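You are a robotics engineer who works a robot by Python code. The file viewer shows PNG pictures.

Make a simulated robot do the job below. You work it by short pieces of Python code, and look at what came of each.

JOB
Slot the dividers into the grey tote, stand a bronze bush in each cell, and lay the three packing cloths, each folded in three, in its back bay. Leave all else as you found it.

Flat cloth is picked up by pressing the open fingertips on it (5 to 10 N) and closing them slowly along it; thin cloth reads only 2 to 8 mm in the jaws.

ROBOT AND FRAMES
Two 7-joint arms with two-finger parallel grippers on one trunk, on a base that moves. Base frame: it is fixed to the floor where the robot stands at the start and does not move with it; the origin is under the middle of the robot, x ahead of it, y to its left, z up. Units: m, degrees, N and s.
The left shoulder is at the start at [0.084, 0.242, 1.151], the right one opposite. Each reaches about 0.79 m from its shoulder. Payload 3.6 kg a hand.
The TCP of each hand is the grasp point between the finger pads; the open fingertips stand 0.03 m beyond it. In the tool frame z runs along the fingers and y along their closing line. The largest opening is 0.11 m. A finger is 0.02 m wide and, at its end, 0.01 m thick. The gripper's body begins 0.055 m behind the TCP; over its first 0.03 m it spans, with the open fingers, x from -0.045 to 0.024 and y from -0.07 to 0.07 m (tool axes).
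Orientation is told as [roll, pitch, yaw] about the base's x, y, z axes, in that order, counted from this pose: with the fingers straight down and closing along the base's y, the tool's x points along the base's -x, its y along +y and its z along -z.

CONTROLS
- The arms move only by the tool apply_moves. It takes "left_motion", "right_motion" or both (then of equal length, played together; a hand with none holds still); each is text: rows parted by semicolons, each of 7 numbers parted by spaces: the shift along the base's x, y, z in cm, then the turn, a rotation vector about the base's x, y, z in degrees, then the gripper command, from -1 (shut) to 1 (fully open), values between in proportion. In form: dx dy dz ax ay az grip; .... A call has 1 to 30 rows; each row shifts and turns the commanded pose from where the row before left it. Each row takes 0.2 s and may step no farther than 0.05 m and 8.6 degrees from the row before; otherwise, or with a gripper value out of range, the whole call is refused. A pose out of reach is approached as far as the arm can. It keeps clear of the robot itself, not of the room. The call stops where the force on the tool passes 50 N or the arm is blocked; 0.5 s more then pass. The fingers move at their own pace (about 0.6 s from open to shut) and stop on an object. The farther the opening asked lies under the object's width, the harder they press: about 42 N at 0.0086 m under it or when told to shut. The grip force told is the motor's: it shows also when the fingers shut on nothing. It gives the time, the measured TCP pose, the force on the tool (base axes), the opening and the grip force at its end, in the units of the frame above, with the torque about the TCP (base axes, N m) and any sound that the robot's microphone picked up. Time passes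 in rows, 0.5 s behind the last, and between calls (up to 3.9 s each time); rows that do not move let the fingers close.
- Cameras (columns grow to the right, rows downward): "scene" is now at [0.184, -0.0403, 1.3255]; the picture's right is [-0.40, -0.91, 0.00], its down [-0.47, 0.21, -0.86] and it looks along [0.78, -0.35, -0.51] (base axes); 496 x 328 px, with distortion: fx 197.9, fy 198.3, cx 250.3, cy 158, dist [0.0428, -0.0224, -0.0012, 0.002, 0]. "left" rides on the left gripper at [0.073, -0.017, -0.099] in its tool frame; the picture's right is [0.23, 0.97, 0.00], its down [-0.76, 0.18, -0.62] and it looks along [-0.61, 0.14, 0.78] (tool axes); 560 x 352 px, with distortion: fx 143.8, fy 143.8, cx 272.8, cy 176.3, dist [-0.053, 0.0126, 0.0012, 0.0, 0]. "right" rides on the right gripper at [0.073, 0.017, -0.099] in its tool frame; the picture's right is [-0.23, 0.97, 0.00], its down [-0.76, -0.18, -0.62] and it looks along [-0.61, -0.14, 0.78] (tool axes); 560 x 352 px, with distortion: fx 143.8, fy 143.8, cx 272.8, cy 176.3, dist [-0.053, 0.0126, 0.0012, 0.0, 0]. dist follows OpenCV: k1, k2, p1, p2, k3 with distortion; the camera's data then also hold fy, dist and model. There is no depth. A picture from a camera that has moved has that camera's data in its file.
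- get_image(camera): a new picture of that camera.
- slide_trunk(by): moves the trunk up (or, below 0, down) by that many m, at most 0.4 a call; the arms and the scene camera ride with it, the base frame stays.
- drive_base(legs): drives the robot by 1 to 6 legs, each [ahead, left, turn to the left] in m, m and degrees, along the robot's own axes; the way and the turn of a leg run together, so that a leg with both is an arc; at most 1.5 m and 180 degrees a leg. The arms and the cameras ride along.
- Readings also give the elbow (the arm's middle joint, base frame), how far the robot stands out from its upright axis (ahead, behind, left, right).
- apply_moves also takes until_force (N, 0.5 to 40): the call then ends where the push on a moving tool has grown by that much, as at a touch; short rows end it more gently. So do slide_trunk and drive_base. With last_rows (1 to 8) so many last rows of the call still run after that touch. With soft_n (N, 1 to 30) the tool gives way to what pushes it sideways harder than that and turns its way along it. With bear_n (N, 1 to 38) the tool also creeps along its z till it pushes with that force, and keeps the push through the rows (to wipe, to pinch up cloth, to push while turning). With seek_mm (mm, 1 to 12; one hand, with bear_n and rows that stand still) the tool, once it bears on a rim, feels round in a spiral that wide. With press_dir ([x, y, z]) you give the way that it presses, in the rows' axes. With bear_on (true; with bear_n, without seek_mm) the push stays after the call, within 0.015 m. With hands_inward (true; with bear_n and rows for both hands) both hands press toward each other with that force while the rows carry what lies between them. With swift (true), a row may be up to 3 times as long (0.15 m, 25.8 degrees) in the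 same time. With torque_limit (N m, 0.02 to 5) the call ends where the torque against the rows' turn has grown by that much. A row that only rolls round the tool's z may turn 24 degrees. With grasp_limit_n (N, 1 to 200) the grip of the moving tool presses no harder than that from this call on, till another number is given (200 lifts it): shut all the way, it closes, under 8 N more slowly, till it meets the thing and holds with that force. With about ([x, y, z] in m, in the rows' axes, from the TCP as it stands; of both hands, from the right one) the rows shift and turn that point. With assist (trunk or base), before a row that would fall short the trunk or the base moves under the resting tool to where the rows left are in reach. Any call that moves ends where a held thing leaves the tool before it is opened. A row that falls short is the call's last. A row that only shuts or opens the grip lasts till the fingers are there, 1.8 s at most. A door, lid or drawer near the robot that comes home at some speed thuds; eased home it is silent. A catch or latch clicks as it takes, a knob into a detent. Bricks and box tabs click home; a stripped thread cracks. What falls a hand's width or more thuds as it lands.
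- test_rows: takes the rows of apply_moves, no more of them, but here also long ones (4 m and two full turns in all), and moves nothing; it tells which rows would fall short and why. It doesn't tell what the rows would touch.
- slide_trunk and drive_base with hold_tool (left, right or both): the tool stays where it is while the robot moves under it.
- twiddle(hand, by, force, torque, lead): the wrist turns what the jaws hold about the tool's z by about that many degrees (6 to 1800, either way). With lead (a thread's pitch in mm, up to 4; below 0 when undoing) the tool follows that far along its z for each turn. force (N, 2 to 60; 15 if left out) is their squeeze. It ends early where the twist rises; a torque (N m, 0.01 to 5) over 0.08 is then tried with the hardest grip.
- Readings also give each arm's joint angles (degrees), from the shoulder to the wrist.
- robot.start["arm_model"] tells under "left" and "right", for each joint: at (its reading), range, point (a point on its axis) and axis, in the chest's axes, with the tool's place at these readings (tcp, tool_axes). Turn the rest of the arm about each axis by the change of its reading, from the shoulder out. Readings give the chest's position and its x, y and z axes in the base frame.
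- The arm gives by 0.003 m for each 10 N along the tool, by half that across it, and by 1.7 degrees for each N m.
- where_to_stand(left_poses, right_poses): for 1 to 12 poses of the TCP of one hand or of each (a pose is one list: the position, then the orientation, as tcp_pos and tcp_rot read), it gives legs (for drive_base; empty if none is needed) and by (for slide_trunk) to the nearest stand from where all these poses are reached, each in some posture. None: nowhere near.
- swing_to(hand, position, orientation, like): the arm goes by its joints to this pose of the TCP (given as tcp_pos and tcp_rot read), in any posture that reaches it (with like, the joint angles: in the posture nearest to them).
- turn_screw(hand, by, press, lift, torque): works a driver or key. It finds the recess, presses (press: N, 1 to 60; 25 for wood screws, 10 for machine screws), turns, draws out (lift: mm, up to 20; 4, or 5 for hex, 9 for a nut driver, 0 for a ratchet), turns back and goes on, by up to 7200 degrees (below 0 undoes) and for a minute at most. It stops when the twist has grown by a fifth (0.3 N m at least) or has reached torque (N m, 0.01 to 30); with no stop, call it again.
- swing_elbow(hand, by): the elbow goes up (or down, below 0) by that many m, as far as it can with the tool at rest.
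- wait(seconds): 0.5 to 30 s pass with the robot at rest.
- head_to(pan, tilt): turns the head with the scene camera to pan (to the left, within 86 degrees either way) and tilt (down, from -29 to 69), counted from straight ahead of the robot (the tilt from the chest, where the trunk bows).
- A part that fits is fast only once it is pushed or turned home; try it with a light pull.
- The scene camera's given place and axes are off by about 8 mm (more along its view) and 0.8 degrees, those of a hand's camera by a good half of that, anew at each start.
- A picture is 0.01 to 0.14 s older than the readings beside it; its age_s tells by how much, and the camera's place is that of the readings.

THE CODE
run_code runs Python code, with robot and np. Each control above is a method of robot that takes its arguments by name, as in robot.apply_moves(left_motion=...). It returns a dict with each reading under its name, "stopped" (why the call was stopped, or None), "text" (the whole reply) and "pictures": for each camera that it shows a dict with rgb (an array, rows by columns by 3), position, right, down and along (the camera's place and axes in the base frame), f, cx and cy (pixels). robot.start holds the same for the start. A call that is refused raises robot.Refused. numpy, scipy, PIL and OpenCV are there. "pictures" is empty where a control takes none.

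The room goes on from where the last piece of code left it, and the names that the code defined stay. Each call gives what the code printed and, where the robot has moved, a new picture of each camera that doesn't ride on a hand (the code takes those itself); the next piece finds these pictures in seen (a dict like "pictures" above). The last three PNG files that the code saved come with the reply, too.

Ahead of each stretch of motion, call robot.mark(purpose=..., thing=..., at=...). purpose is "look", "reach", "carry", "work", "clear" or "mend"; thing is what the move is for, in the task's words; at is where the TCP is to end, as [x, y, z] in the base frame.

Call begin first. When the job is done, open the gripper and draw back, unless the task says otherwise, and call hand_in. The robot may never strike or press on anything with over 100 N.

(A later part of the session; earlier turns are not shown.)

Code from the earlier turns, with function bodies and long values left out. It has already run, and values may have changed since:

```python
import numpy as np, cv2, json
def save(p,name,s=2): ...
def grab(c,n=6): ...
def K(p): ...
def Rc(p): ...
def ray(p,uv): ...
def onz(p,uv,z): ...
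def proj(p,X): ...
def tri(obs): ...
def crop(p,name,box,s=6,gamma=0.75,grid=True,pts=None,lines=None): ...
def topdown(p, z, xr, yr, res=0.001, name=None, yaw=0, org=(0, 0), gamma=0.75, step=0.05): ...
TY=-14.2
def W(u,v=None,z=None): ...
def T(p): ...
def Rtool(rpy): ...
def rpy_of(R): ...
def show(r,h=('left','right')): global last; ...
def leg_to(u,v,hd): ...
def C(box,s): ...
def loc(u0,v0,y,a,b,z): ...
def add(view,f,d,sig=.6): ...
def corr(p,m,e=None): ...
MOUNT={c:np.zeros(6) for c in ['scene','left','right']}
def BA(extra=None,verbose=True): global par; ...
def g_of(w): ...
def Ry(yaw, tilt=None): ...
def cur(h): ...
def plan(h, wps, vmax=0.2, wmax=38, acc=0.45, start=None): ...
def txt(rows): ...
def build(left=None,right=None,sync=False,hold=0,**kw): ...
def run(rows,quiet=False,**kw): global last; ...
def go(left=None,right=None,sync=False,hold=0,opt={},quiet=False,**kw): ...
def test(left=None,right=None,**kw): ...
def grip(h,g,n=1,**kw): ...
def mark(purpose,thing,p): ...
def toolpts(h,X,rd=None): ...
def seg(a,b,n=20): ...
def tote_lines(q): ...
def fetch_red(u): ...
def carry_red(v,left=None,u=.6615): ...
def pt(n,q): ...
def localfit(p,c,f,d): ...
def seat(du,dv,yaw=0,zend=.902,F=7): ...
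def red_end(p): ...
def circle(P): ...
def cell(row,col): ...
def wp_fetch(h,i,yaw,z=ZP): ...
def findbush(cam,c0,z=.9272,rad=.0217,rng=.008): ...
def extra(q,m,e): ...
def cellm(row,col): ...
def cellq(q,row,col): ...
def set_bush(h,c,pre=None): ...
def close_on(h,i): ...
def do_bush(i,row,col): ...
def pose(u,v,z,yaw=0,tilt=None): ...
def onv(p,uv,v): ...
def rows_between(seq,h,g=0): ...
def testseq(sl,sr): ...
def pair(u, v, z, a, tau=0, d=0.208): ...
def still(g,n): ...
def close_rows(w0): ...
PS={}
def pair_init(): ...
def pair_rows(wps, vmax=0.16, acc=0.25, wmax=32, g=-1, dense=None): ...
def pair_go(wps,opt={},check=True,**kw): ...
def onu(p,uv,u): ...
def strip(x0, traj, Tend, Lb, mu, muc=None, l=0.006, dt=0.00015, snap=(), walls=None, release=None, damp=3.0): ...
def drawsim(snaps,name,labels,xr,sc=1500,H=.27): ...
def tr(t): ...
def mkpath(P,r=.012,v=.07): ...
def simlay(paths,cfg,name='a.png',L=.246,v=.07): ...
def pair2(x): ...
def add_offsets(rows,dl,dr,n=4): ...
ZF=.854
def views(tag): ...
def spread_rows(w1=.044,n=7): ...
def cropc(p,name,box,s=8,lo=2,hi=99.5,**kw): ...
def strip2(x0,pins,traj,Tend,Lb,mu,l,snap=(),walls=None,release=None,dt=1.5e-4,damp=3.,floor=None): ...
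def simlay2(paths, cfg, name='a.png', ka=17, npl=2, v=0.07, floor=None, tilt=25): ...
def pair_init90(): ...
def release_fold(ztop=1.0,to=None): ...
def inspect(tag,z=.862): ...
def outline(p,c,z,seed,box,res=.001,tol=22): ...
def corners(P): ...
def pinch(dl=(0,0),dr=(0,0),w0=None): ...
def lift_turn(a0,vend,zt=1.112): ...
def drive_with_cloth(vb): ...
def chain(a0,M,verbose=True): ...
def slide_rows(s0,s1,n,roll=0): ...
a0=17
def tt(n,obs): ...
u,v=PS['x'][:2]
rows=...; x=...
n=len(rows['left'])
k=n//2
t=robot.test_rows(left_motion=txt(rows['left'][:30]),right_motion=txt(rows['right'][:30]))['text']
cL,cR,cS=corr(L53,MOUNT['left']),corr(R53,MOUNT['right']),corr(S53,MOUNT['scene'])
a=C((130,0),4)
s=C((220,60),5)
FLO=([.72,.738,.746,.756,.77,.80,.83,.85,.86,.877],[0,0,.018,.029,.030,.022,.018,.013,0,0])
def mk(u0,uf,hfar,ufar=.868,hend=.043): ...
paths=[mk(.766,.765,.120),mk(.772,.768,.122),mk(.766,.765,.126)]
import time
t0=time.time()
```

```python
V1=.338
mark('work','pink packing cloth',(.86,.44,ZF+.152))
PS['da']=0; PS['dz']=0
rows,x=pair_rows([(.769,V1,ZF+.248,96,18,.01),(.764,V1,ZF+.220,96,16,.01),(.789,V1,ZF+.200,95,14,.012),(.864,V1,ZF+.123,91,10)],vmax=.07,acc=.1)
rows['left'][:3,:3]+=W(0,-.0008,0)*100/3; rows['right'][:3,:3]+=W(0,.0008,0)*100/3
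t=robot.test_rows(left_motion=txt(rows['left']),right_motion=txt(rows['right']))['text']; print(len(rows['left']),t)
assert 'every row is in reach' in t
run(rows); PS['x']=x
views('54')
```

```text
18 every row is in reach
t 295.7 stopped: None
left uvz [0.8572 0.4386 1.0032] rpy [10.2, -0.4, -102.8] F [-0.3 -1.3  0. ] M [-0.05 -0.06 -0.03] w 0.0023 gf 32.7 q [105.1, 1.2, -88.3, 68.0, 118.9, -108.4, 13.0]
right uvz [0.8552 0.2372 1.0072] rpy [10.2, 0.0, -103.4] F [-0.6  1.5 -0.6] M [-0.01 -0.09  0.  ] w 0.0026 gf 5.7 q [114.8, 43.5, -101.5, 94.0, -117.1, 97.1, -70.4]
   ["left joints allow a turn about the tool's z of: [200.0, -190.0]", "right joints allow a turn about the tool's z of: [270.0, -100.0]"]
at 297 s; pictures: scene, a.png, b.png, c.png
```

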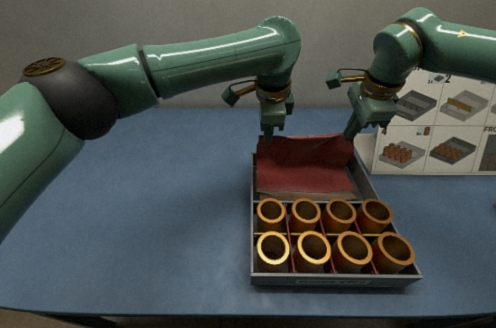

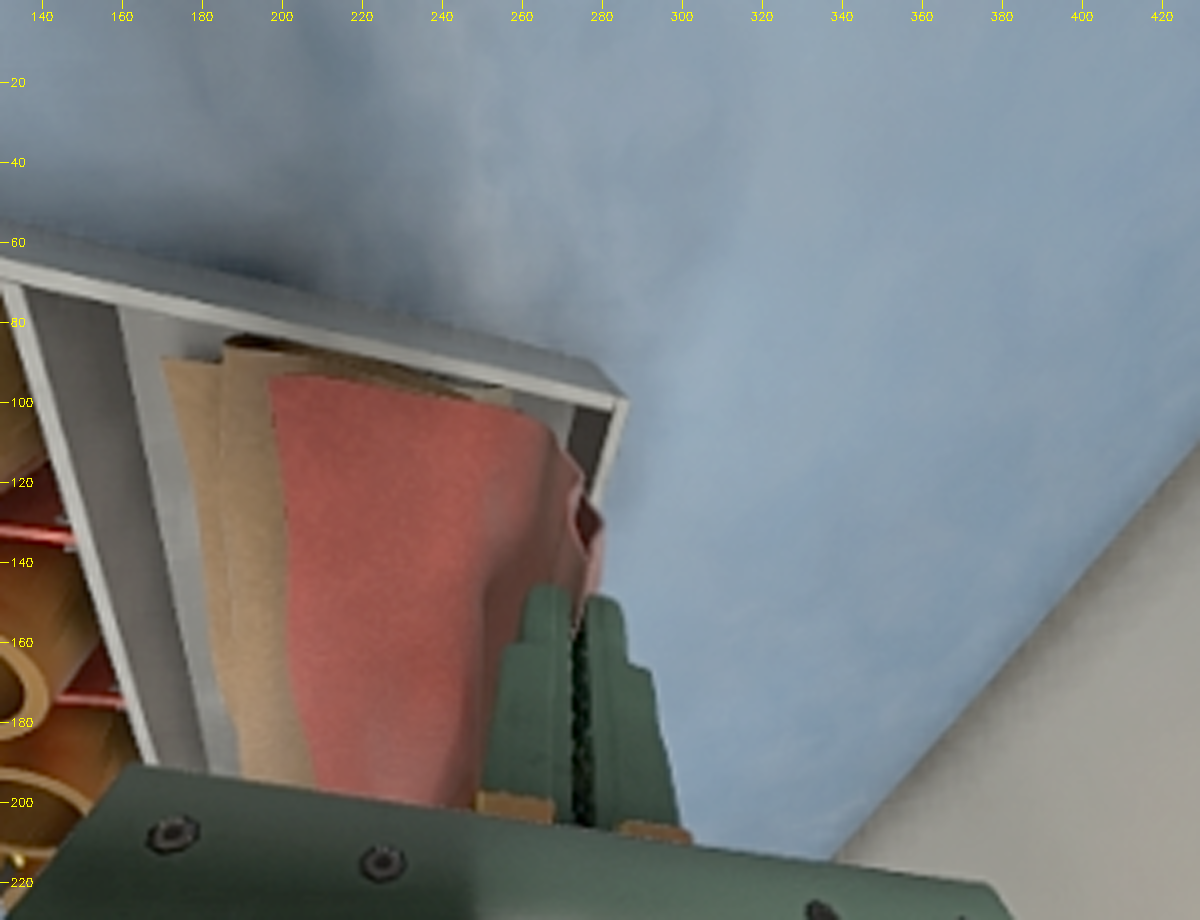

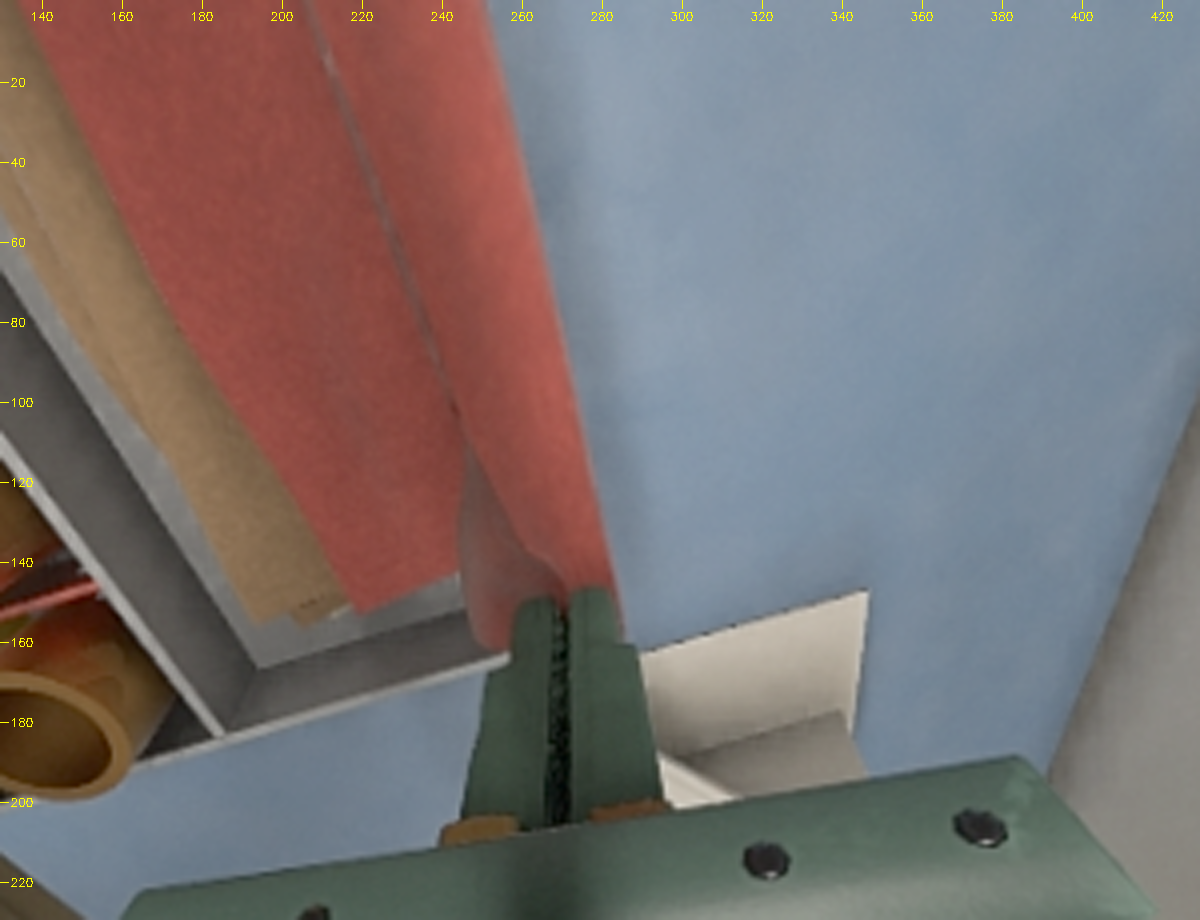

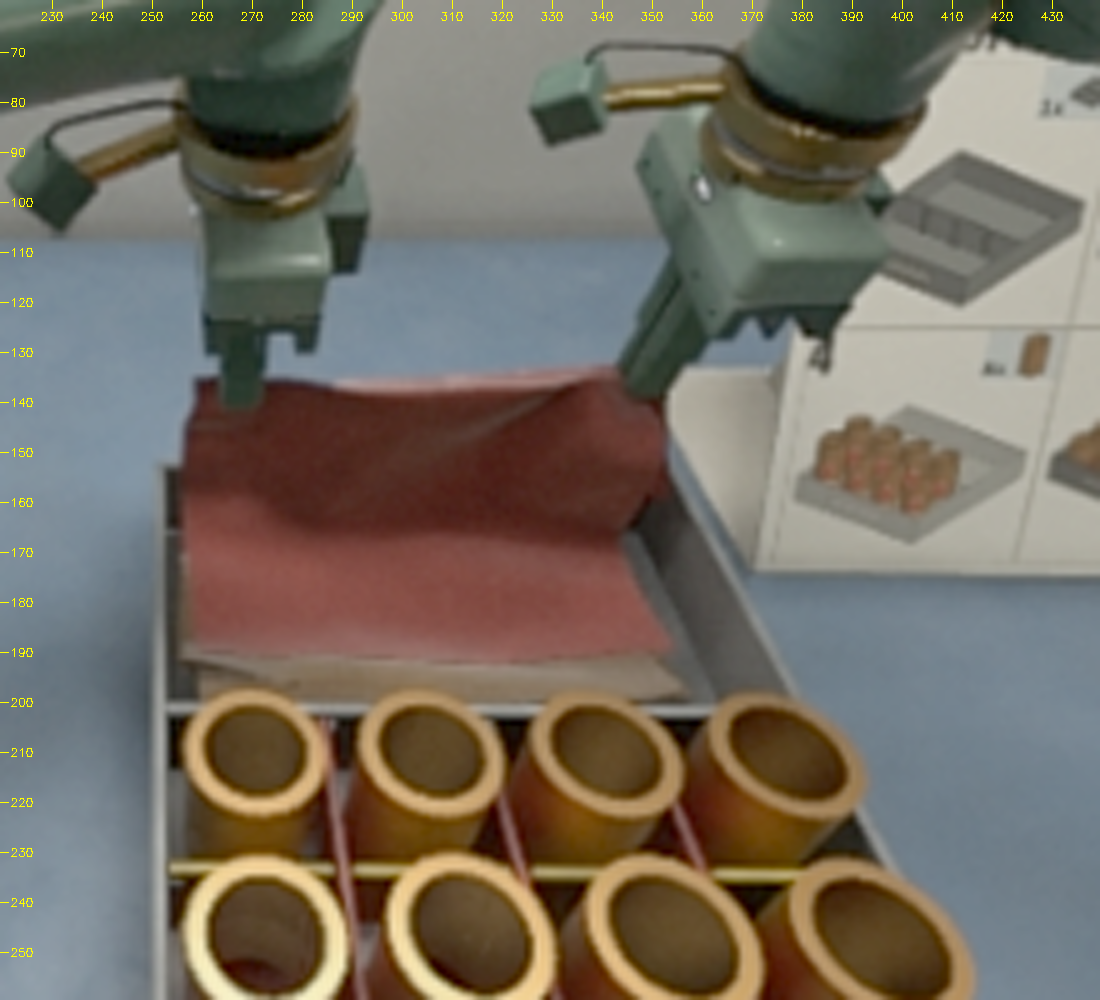

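```python
cL,cR,cS=corr(L54,MOUNT['left']),corr(R54,MOUNT['right']),corr(S54,MOUNT['scene'])
tt('tote FL rim',[(cL,a(624,402)),(cS,s(159,466))])
tt('pink NL',[(cL,a(270,379)),(cS,s(198,647))])
tt('pink NR',[(cR,a(358,614)),(cS,s(676,652))])
tt('brown NL',[(cL,a(224,345)),(cS,s(181,655))])
tt('brown NR',[(cR,a(256,624)),(cS,s(688,694))])
for X,Y in ((198,647),(300,656),(400,660),(500,664),(600,659),(676,652)):
    print(X,Y,[T(onz(cS,np.array(s(X,Y)),z)).round(3) for z in (.878,.884,.89)])
topdown(cL,.882,(.69,.91),(.16,.51),.0003,'a.png',yaw=TY,gamma=1.2,step=.02)
topdown(cR,.882,(.69,.91),(.16,.51),.0003,'b.png',yaw=TY,gamma=1.2,step=.02)
crop(L54,'c.png',(240,90,310,160),12,gamma=.7)
```

```text
tote FL rim [0.8841 0.4786 0.8984] [array([-0. ,  1.2]), array([-0.5,  0.2])]
pink NL [0.7712 0.4583 0.8771] [array([0.2, 0.8]), array([-0.3,  0.1])]
pink NR [0.7754 0.2098 0.869 ] [array([-0. , -0.2]), array([ 0.2, -0. ])]
brown NL [0.7605 0.4675 0.8851] [array([0.2, 0.9]), array([-0.4,  0.1])]
brown NR [0.7399 0.2236 0.8838] [array([0. , 0.2]), array([-0.2,  0. ])]
198 647 [array([[0.771, 0.457, 0.878]]), array([[0.766, 0.458, 0.884]]), array([[0.762, 0.458, 0.89 ]])]
300 656 [array([[0.765, 0.406, 0.878]]), array([[0.761, 0.407, 0.884]]), array([[0.757, 0.408, 0.89 ]])]
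400 660 [array([[0.763, 0.355, 0.878]]), array([[0.759, 0.357, 0.884]]), array([[0.755, 0.359, 0.89 ]])]
500 664 [array([[0.761, 0.306, 0.878]]), array([[0.757, 0.308, 0.884]]), array([[0.752, 0.311, 0.89 ]])]
600 659 [array([[0.764, 0.255, 0.878]]), array([[0.76 , 0.258, 0.884]]), array([[0.756, 0.262, 0.89 ]])]
676 652 [array([[0.769, 0.216, 0.878]]), array([[0.764, 0.22 , 0.884]]), array([[0.76 , 0.224, 0.89 ]])]
at 297 s; pictures: a.png, b.png, c.png
```

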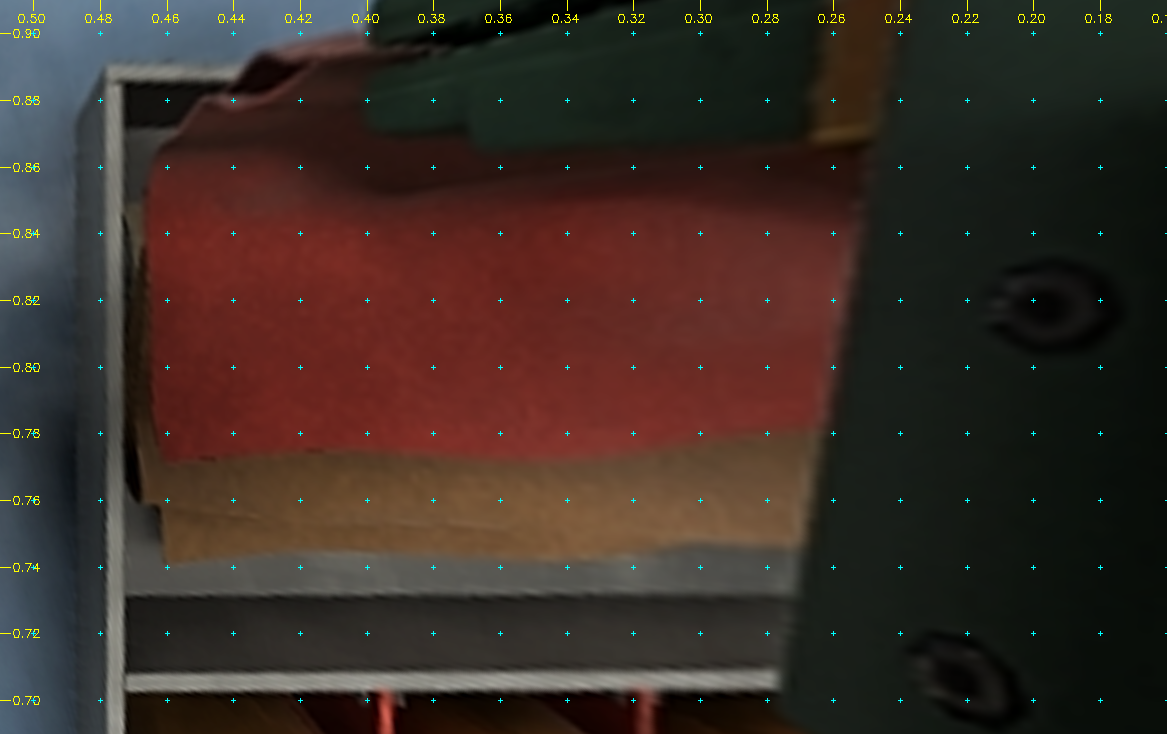

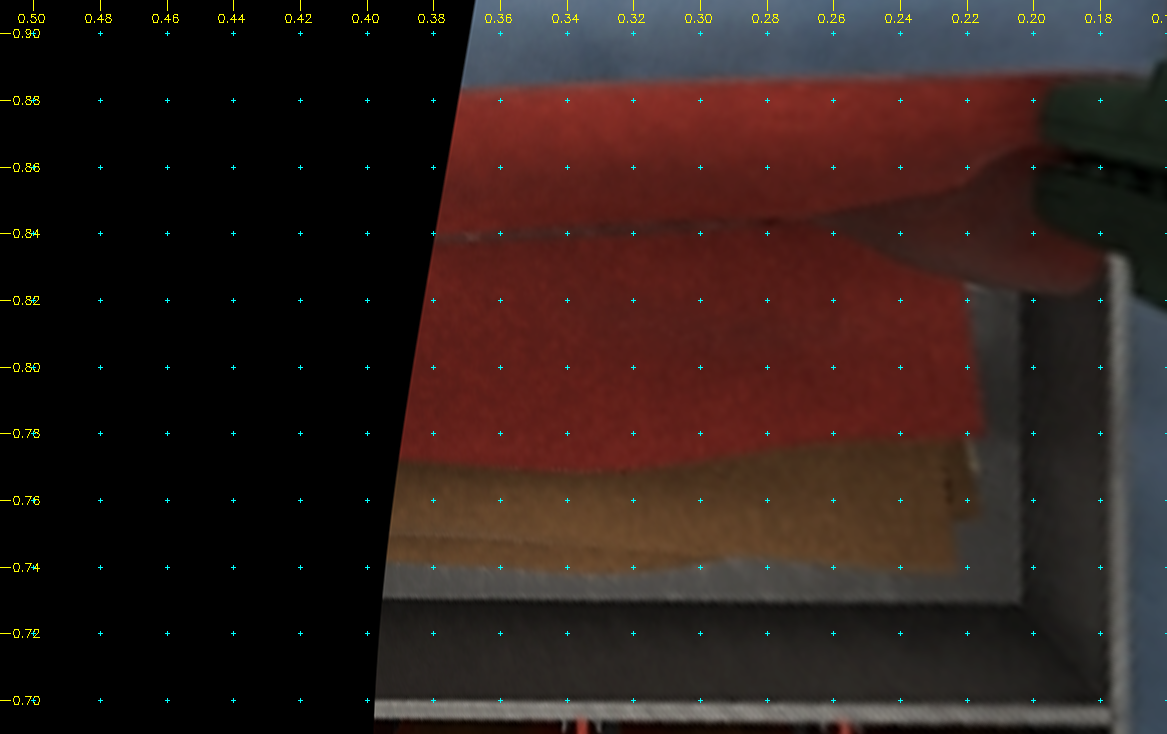

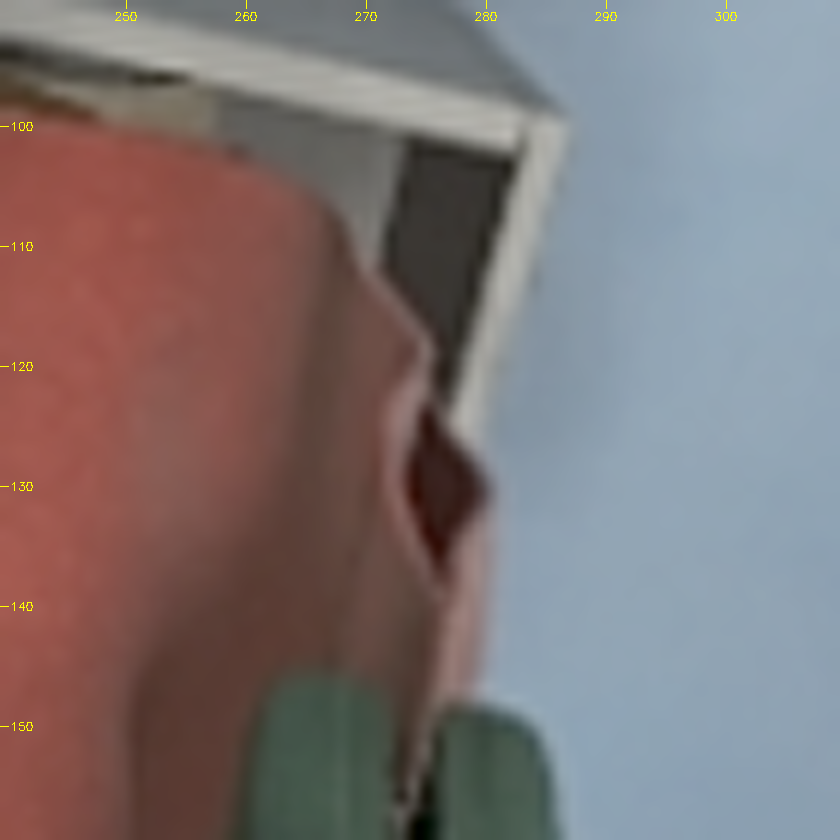

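```python
FLO=([.72,.738,.746,.756,.77,.80,.83,.85,.86,.877],[0,0,.018,.026,.025,.018,.016,.012,0,0])
base=[(.768,.262),(.764,.220),(.789,.200),(.864,.123)]
paths=[base+[(.871,.130),(.815,.092),(.775,.053),(.768,.040)],
       base+[(.868,.122),(.815,.088),(.775,.052),(.768,.040)],
       base+[(.868,.122),(.815,.088),(.769,.052),(.762,.040)]]
o=simlay2(paths,[(.012,.5),(.015,.8),(.017,.6)],floor=FLO,tilt=10)
```

```text
0 (0.012, 0.5) end 0.772  crease1 s 0.090 u 0.859  crease2 s 0.192 u 0.765  top edge u 0.864  hmax 0.039
0 (0.015, 0.8) end 0.771  crease1 s 0.090 u 0.859  crease2 s 0.192 u 0.765  top edge u 0.862  hmax 0.041
0 (0.017, 0.6) end 0.772  crease1 s 0.090 u 0.860  crease2 s 0.192 u 0.769  top edge u 0.867  hmax 0.042
1 (0.012, 0.5) end 0.772  crease1 s 0.090 u 0.859  crease2 s 0.192 u 0.766  top edge u 0.864  hmax 0.039
1 (0.015, 0.8) end 0.770  crease1 s 0.090 u 0.858  crease2 s 0.192 u 0.764  top edge u 0.862  hmax 0.041
1 (0.017, 0.6) end 0.773  crease1 s 0.090 u 0.861  crease2 s 0.192 u 0.770  top edge u 0.867  hmax 0.042
2 (0.012, 0.5) end 0.771  crease1 s 0.090 u 0.854  crease2 s 0.192 u 0.755  top edge u 0.855  hmax 0.037
2 (0.015, 0.8) end 0.770  crease1 s 0.090 u 0.853  crease2 s 0.198 u 0.752  top edge u 0.848  hmax 0.039
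2 (0.017, 0.6) end 0.773  crease1 s 0.090 u 0.858  crease2 s 0.192 u 0.763  top edge u 0.858  hmax 0.044
at 297 s; pictures: a.png
```

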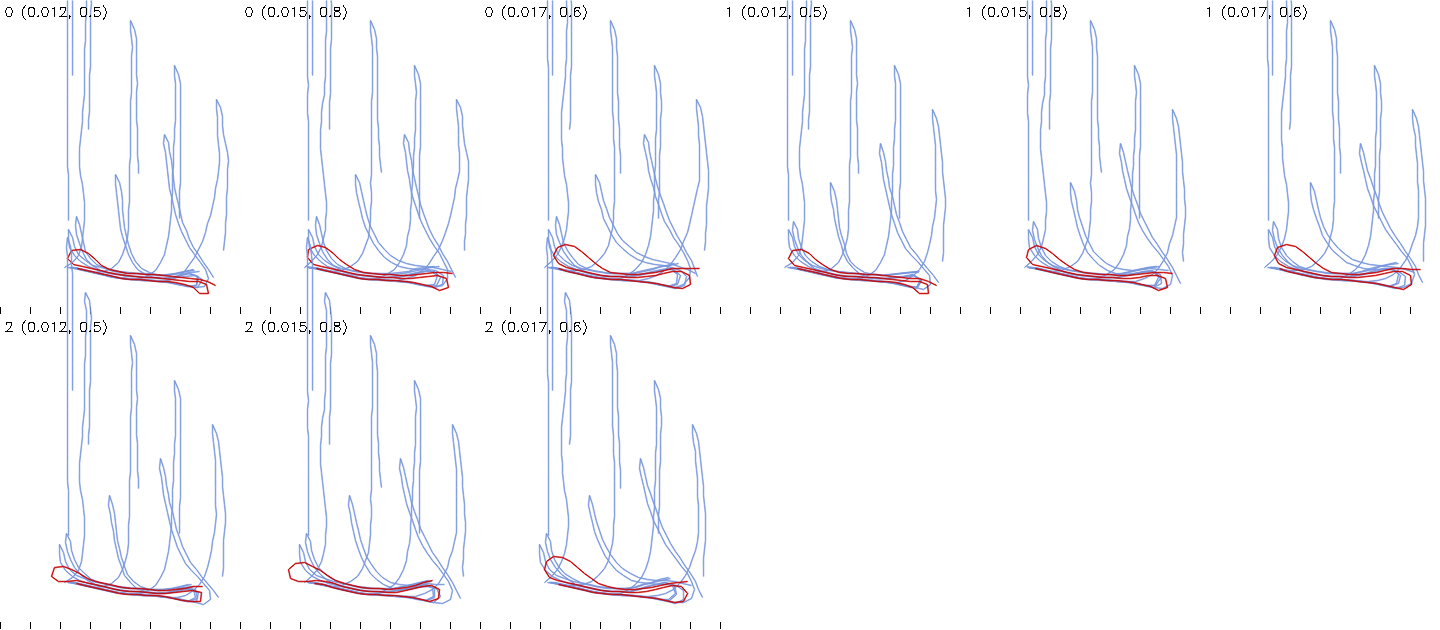

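```python
uf=.774
mark('work','pink packing cloth',(uf,.44,ZF+.07))
r=pair_go([(.870,V1,ZF+.128,91,9,.004),(.818,V1,ZF+.091,91.5,6,.015),(uf+.007,V1,ZF+.052,92,4,.008),(uf,V1,ZF+.039,92,4)],vmax=.06,acc=.1)
views('55')
```

```text
rows 15
t 300.7 stopped: None
left uvz [0.7686 0.4387 0.9196] rpy [4.1, -0.3, -102.1] F [-0.1 -2.1 -0.1] M [-0.03 -0.07 -0.02] w 0.0023 gf 32.9 q [98.0, 6.1, -93.9, 87.7, 115.6, -102.5, 26.2]
right uvz [0.7706 0.2367 0.924 ] rpy [4.0, -0.1, -102.2] F [-0.3  2.   0. ] M [ 0.03 -0.04  0.01] w 0.0023 gf 5.8 q [107.5, 50.9, -105.3, 111.4, -120.4, 92.2, -59.1]
   ["left joints allow a turn about the tool's z of: [220.0, -190.0]", "right joints allow a turn about the tool's z of: [260.0, -120.0]"]
at 301 s; pictures: scene, a.png, b.png, c.png
```

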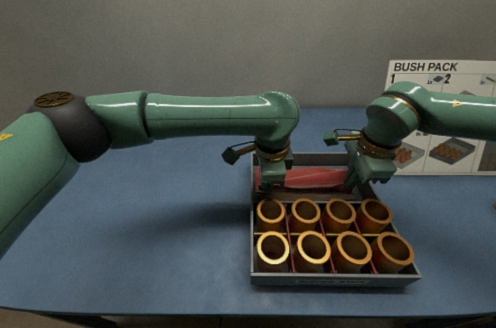

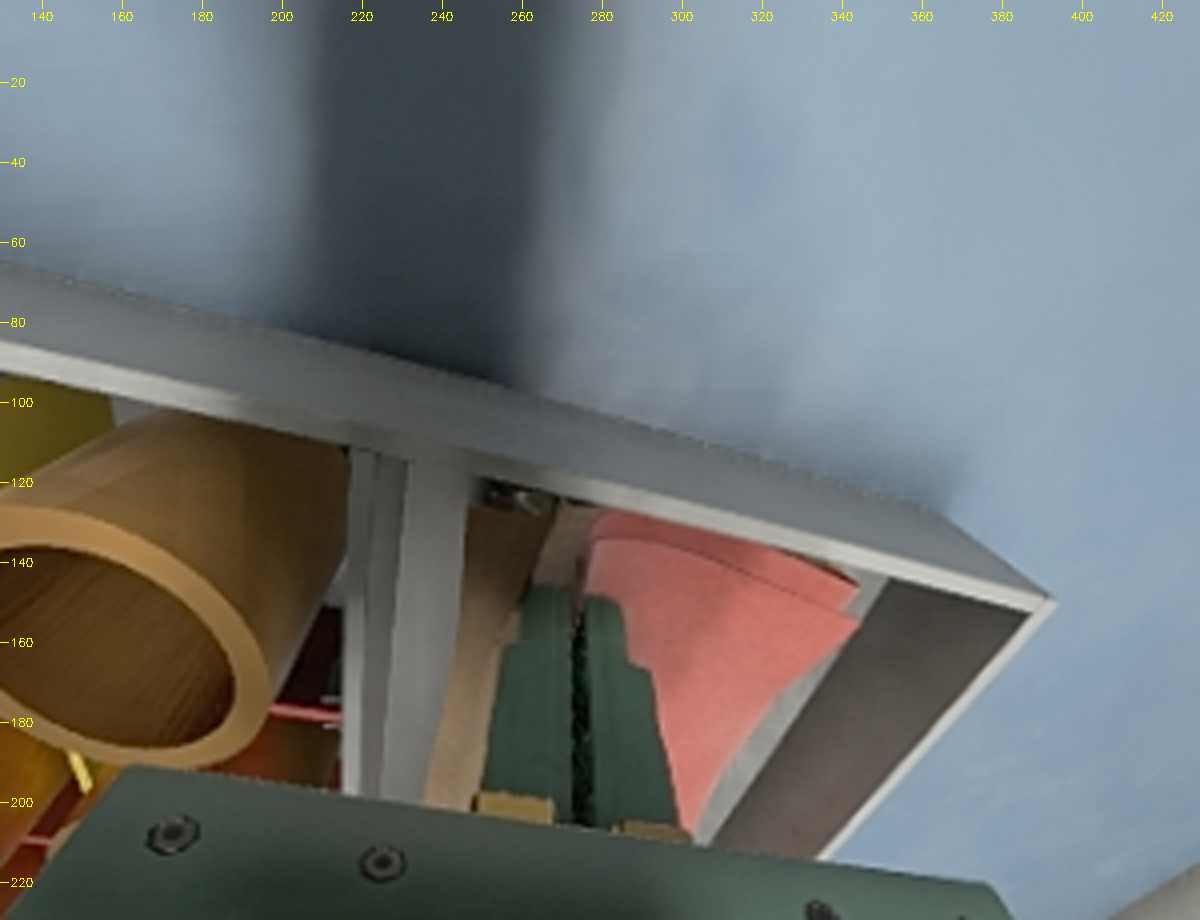

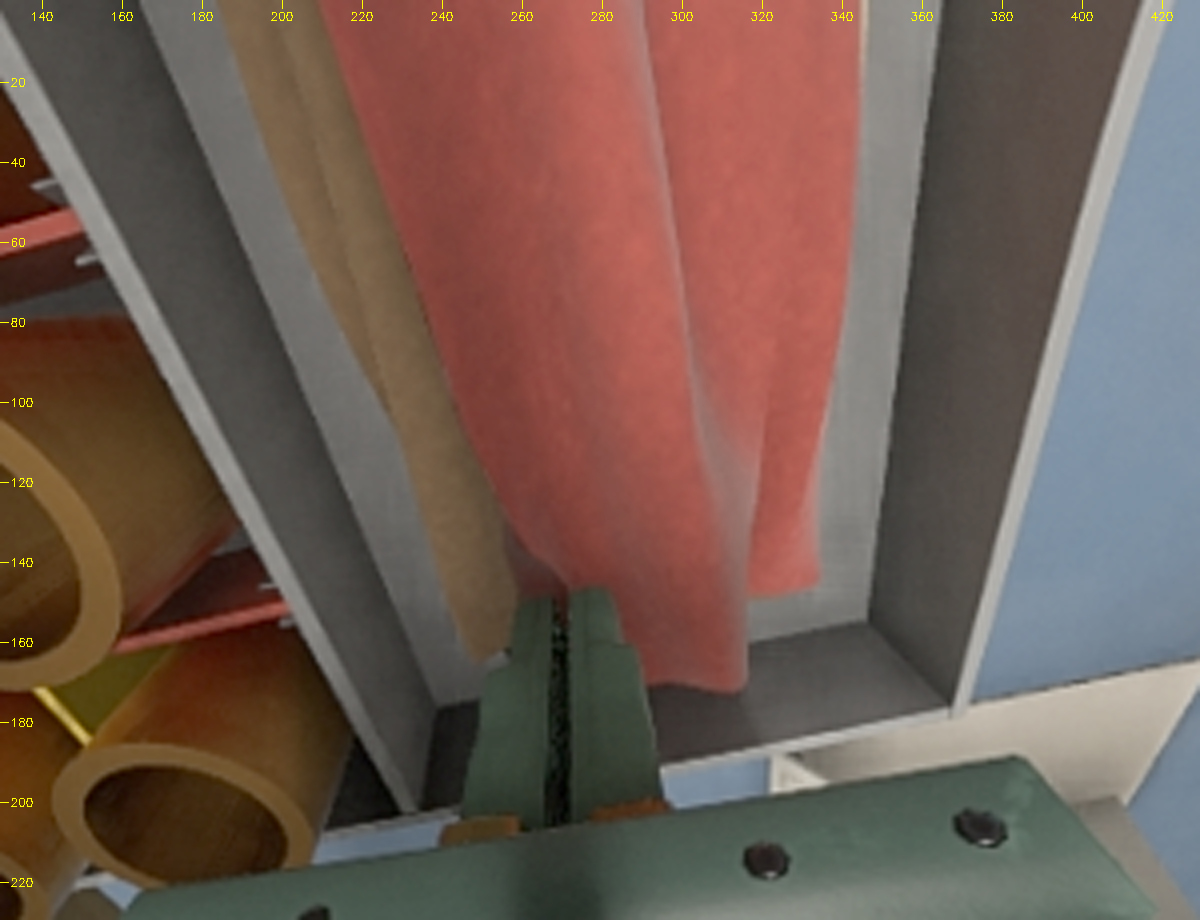

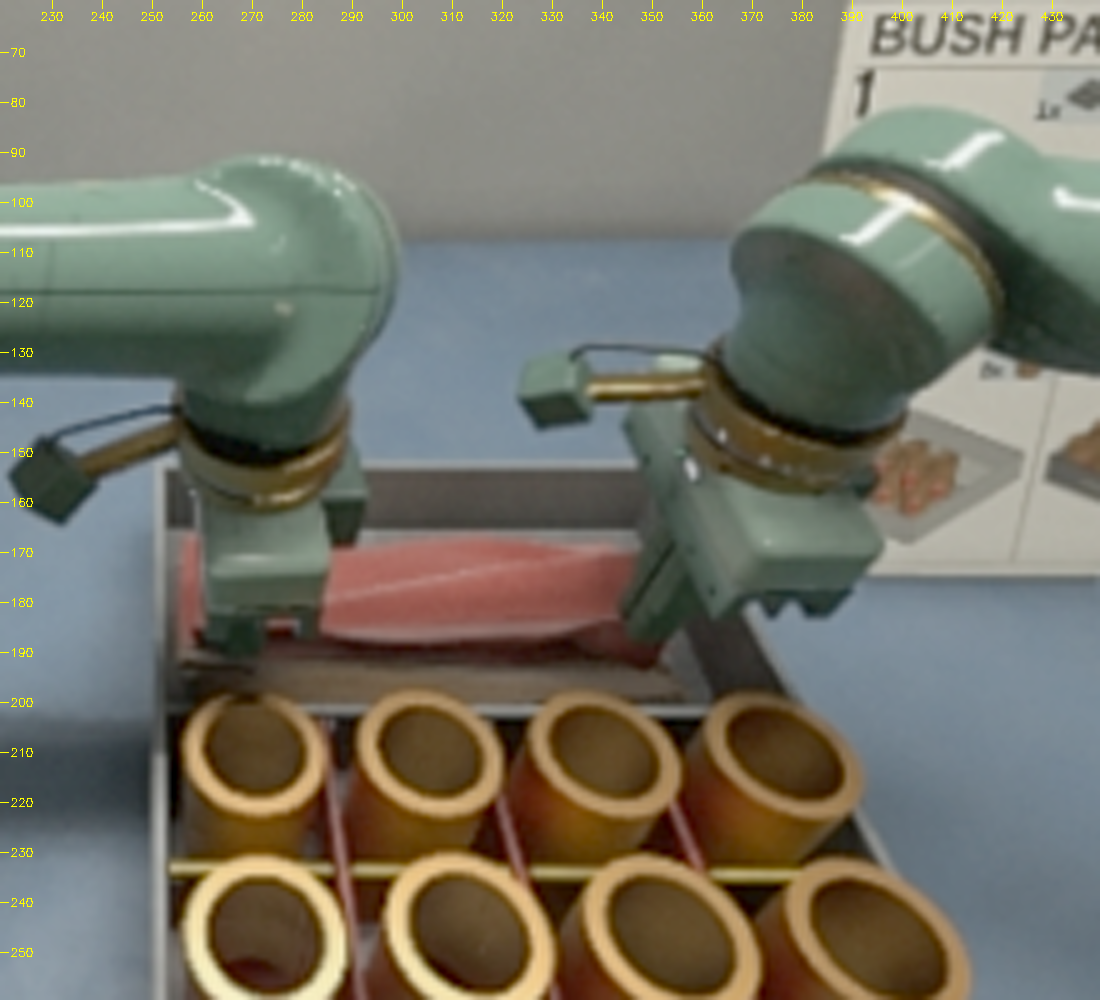

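```python
L55,R55,S55=grab('left',16),grab('right',16),grab('scene',16)
cL,cR,cS=corr(L55,MOUNT['left']),corr(R55,MOUNT['right']),corr(S55,MOUNT['scene'])
cropc(R55,'a.png',(230,60,350,185),9,lo=2)
cropc(S55,'b.png',(250,155,365,200),12,lo=3)
topdown(cR,.882,(.72,.89),(.17,.38),.0002,'c.png',yaw=TY,gamma=1.2,step=.02)
```

```text
at 301 s; pictures: a.png, b.png, c.png
```

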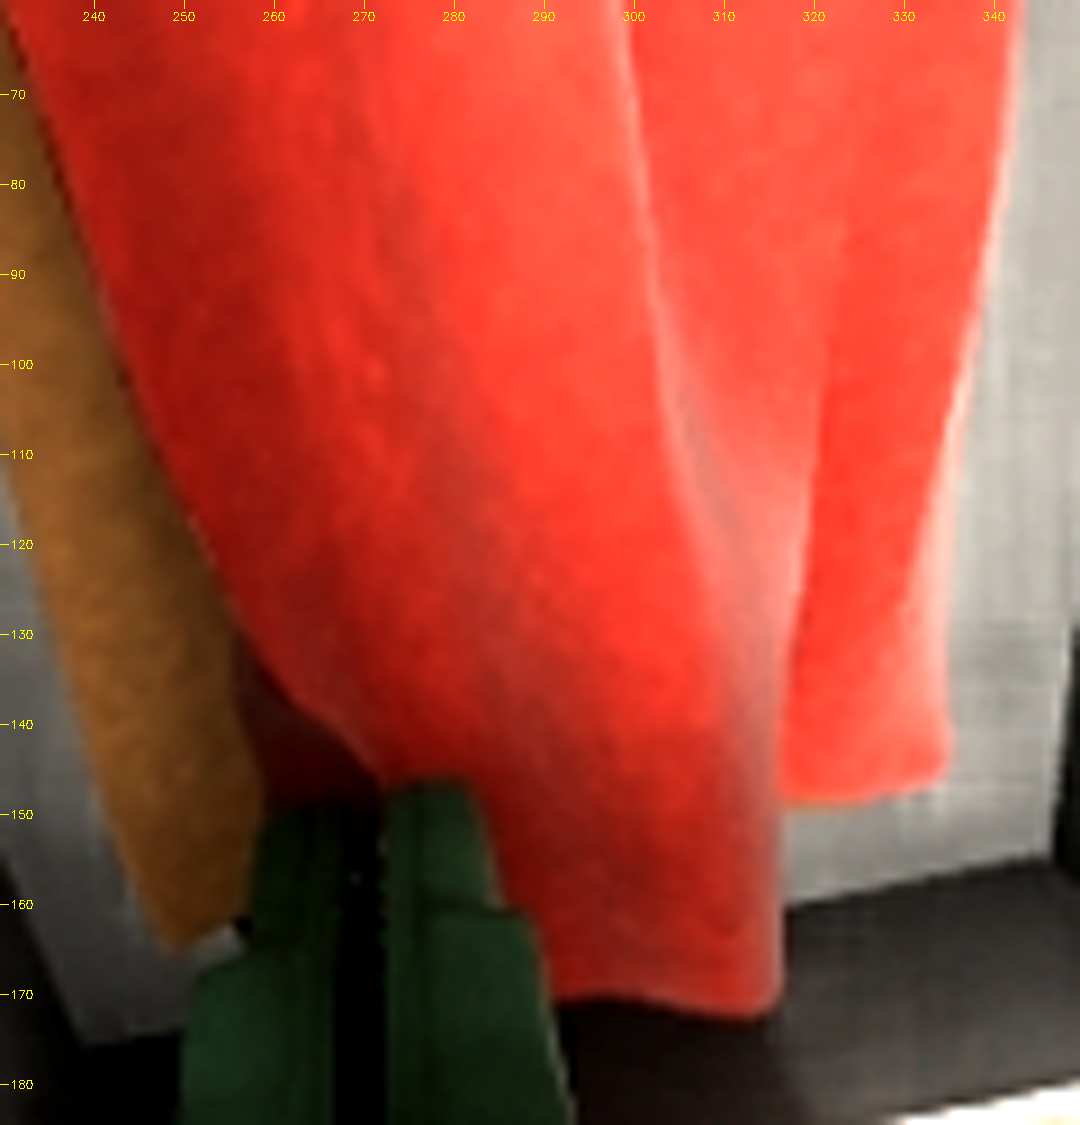

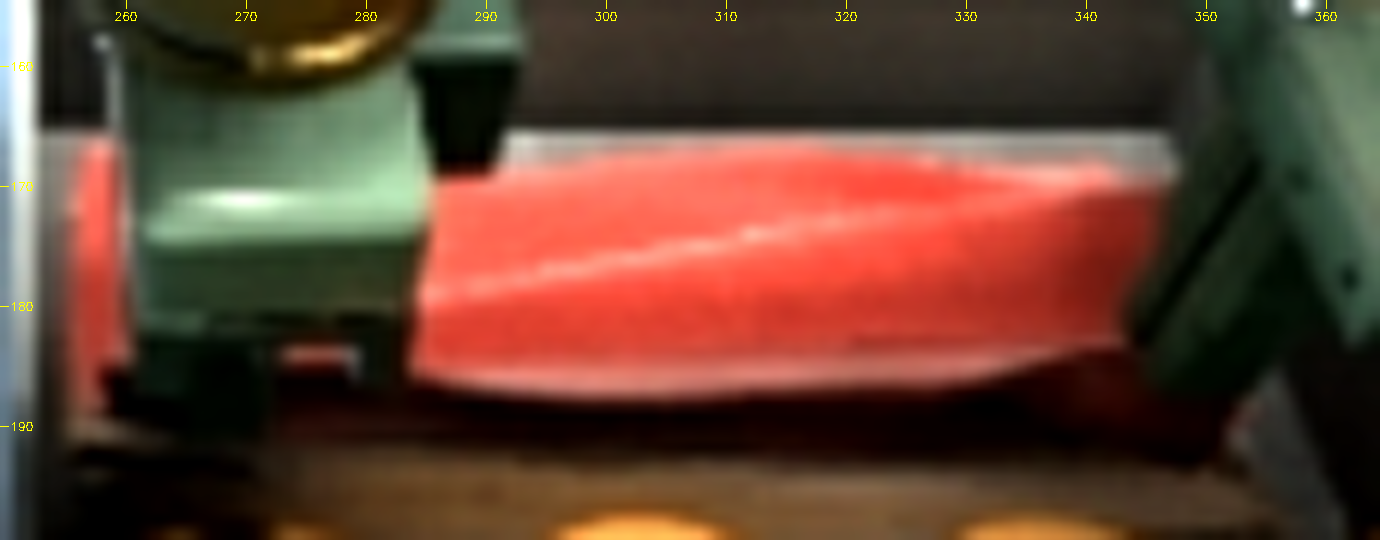

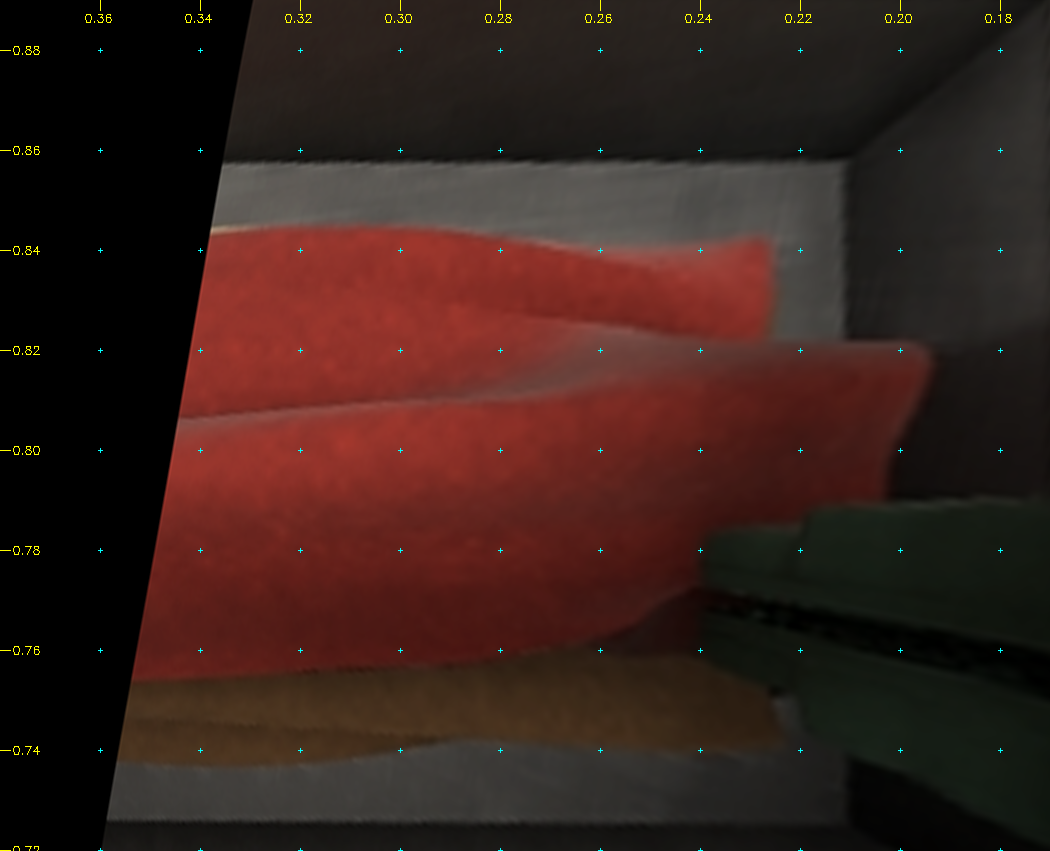

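```python
mark('mend','pink packing cloth',(.86,.44,ZF+.16))
r=pair_go([(.780,V1,ZF+.062,92,4,.01),(.802,V1,ZF+.095,92,4,.015),(.832,V1,ZF+.118,91.5,5,.015),(.858,V1,ZF+.130,91,6)],vmax=.08,acc=.15)
views('56')
```

```text
rows 11
t 303.4 stopped: None
left uvz [0.8539 0.4382 1.0109] rpy [5.9, -0.4, -102.7] F [-0.4 -1.2 -0.3] M [ 0.01 -0.08 -0.01] w 0.0023 gf 32.9 q [105.7, -0.2, -87.9, 63.7, 124.8, -111.4, 11.6]
right uvz [0.8526 0.2372 1.0144] rpy [5.9, 0.1, -103.2] F [-0.2  0.9 -0.3] M [ 0.   -0.05  0.  ] w 0.0023 gf 5.6 q [116.1, 41.7, -102.7, 90.3, -113.7, 100.7, -74.8]
   ["left joints allow a turn about the tool's z of: [200.0, -190.0]", "right joints allow a turn about the tool's z of: [270.0, -100.0]"]
at 304 s; pictures: scene, a.png, b.png, c.png
```

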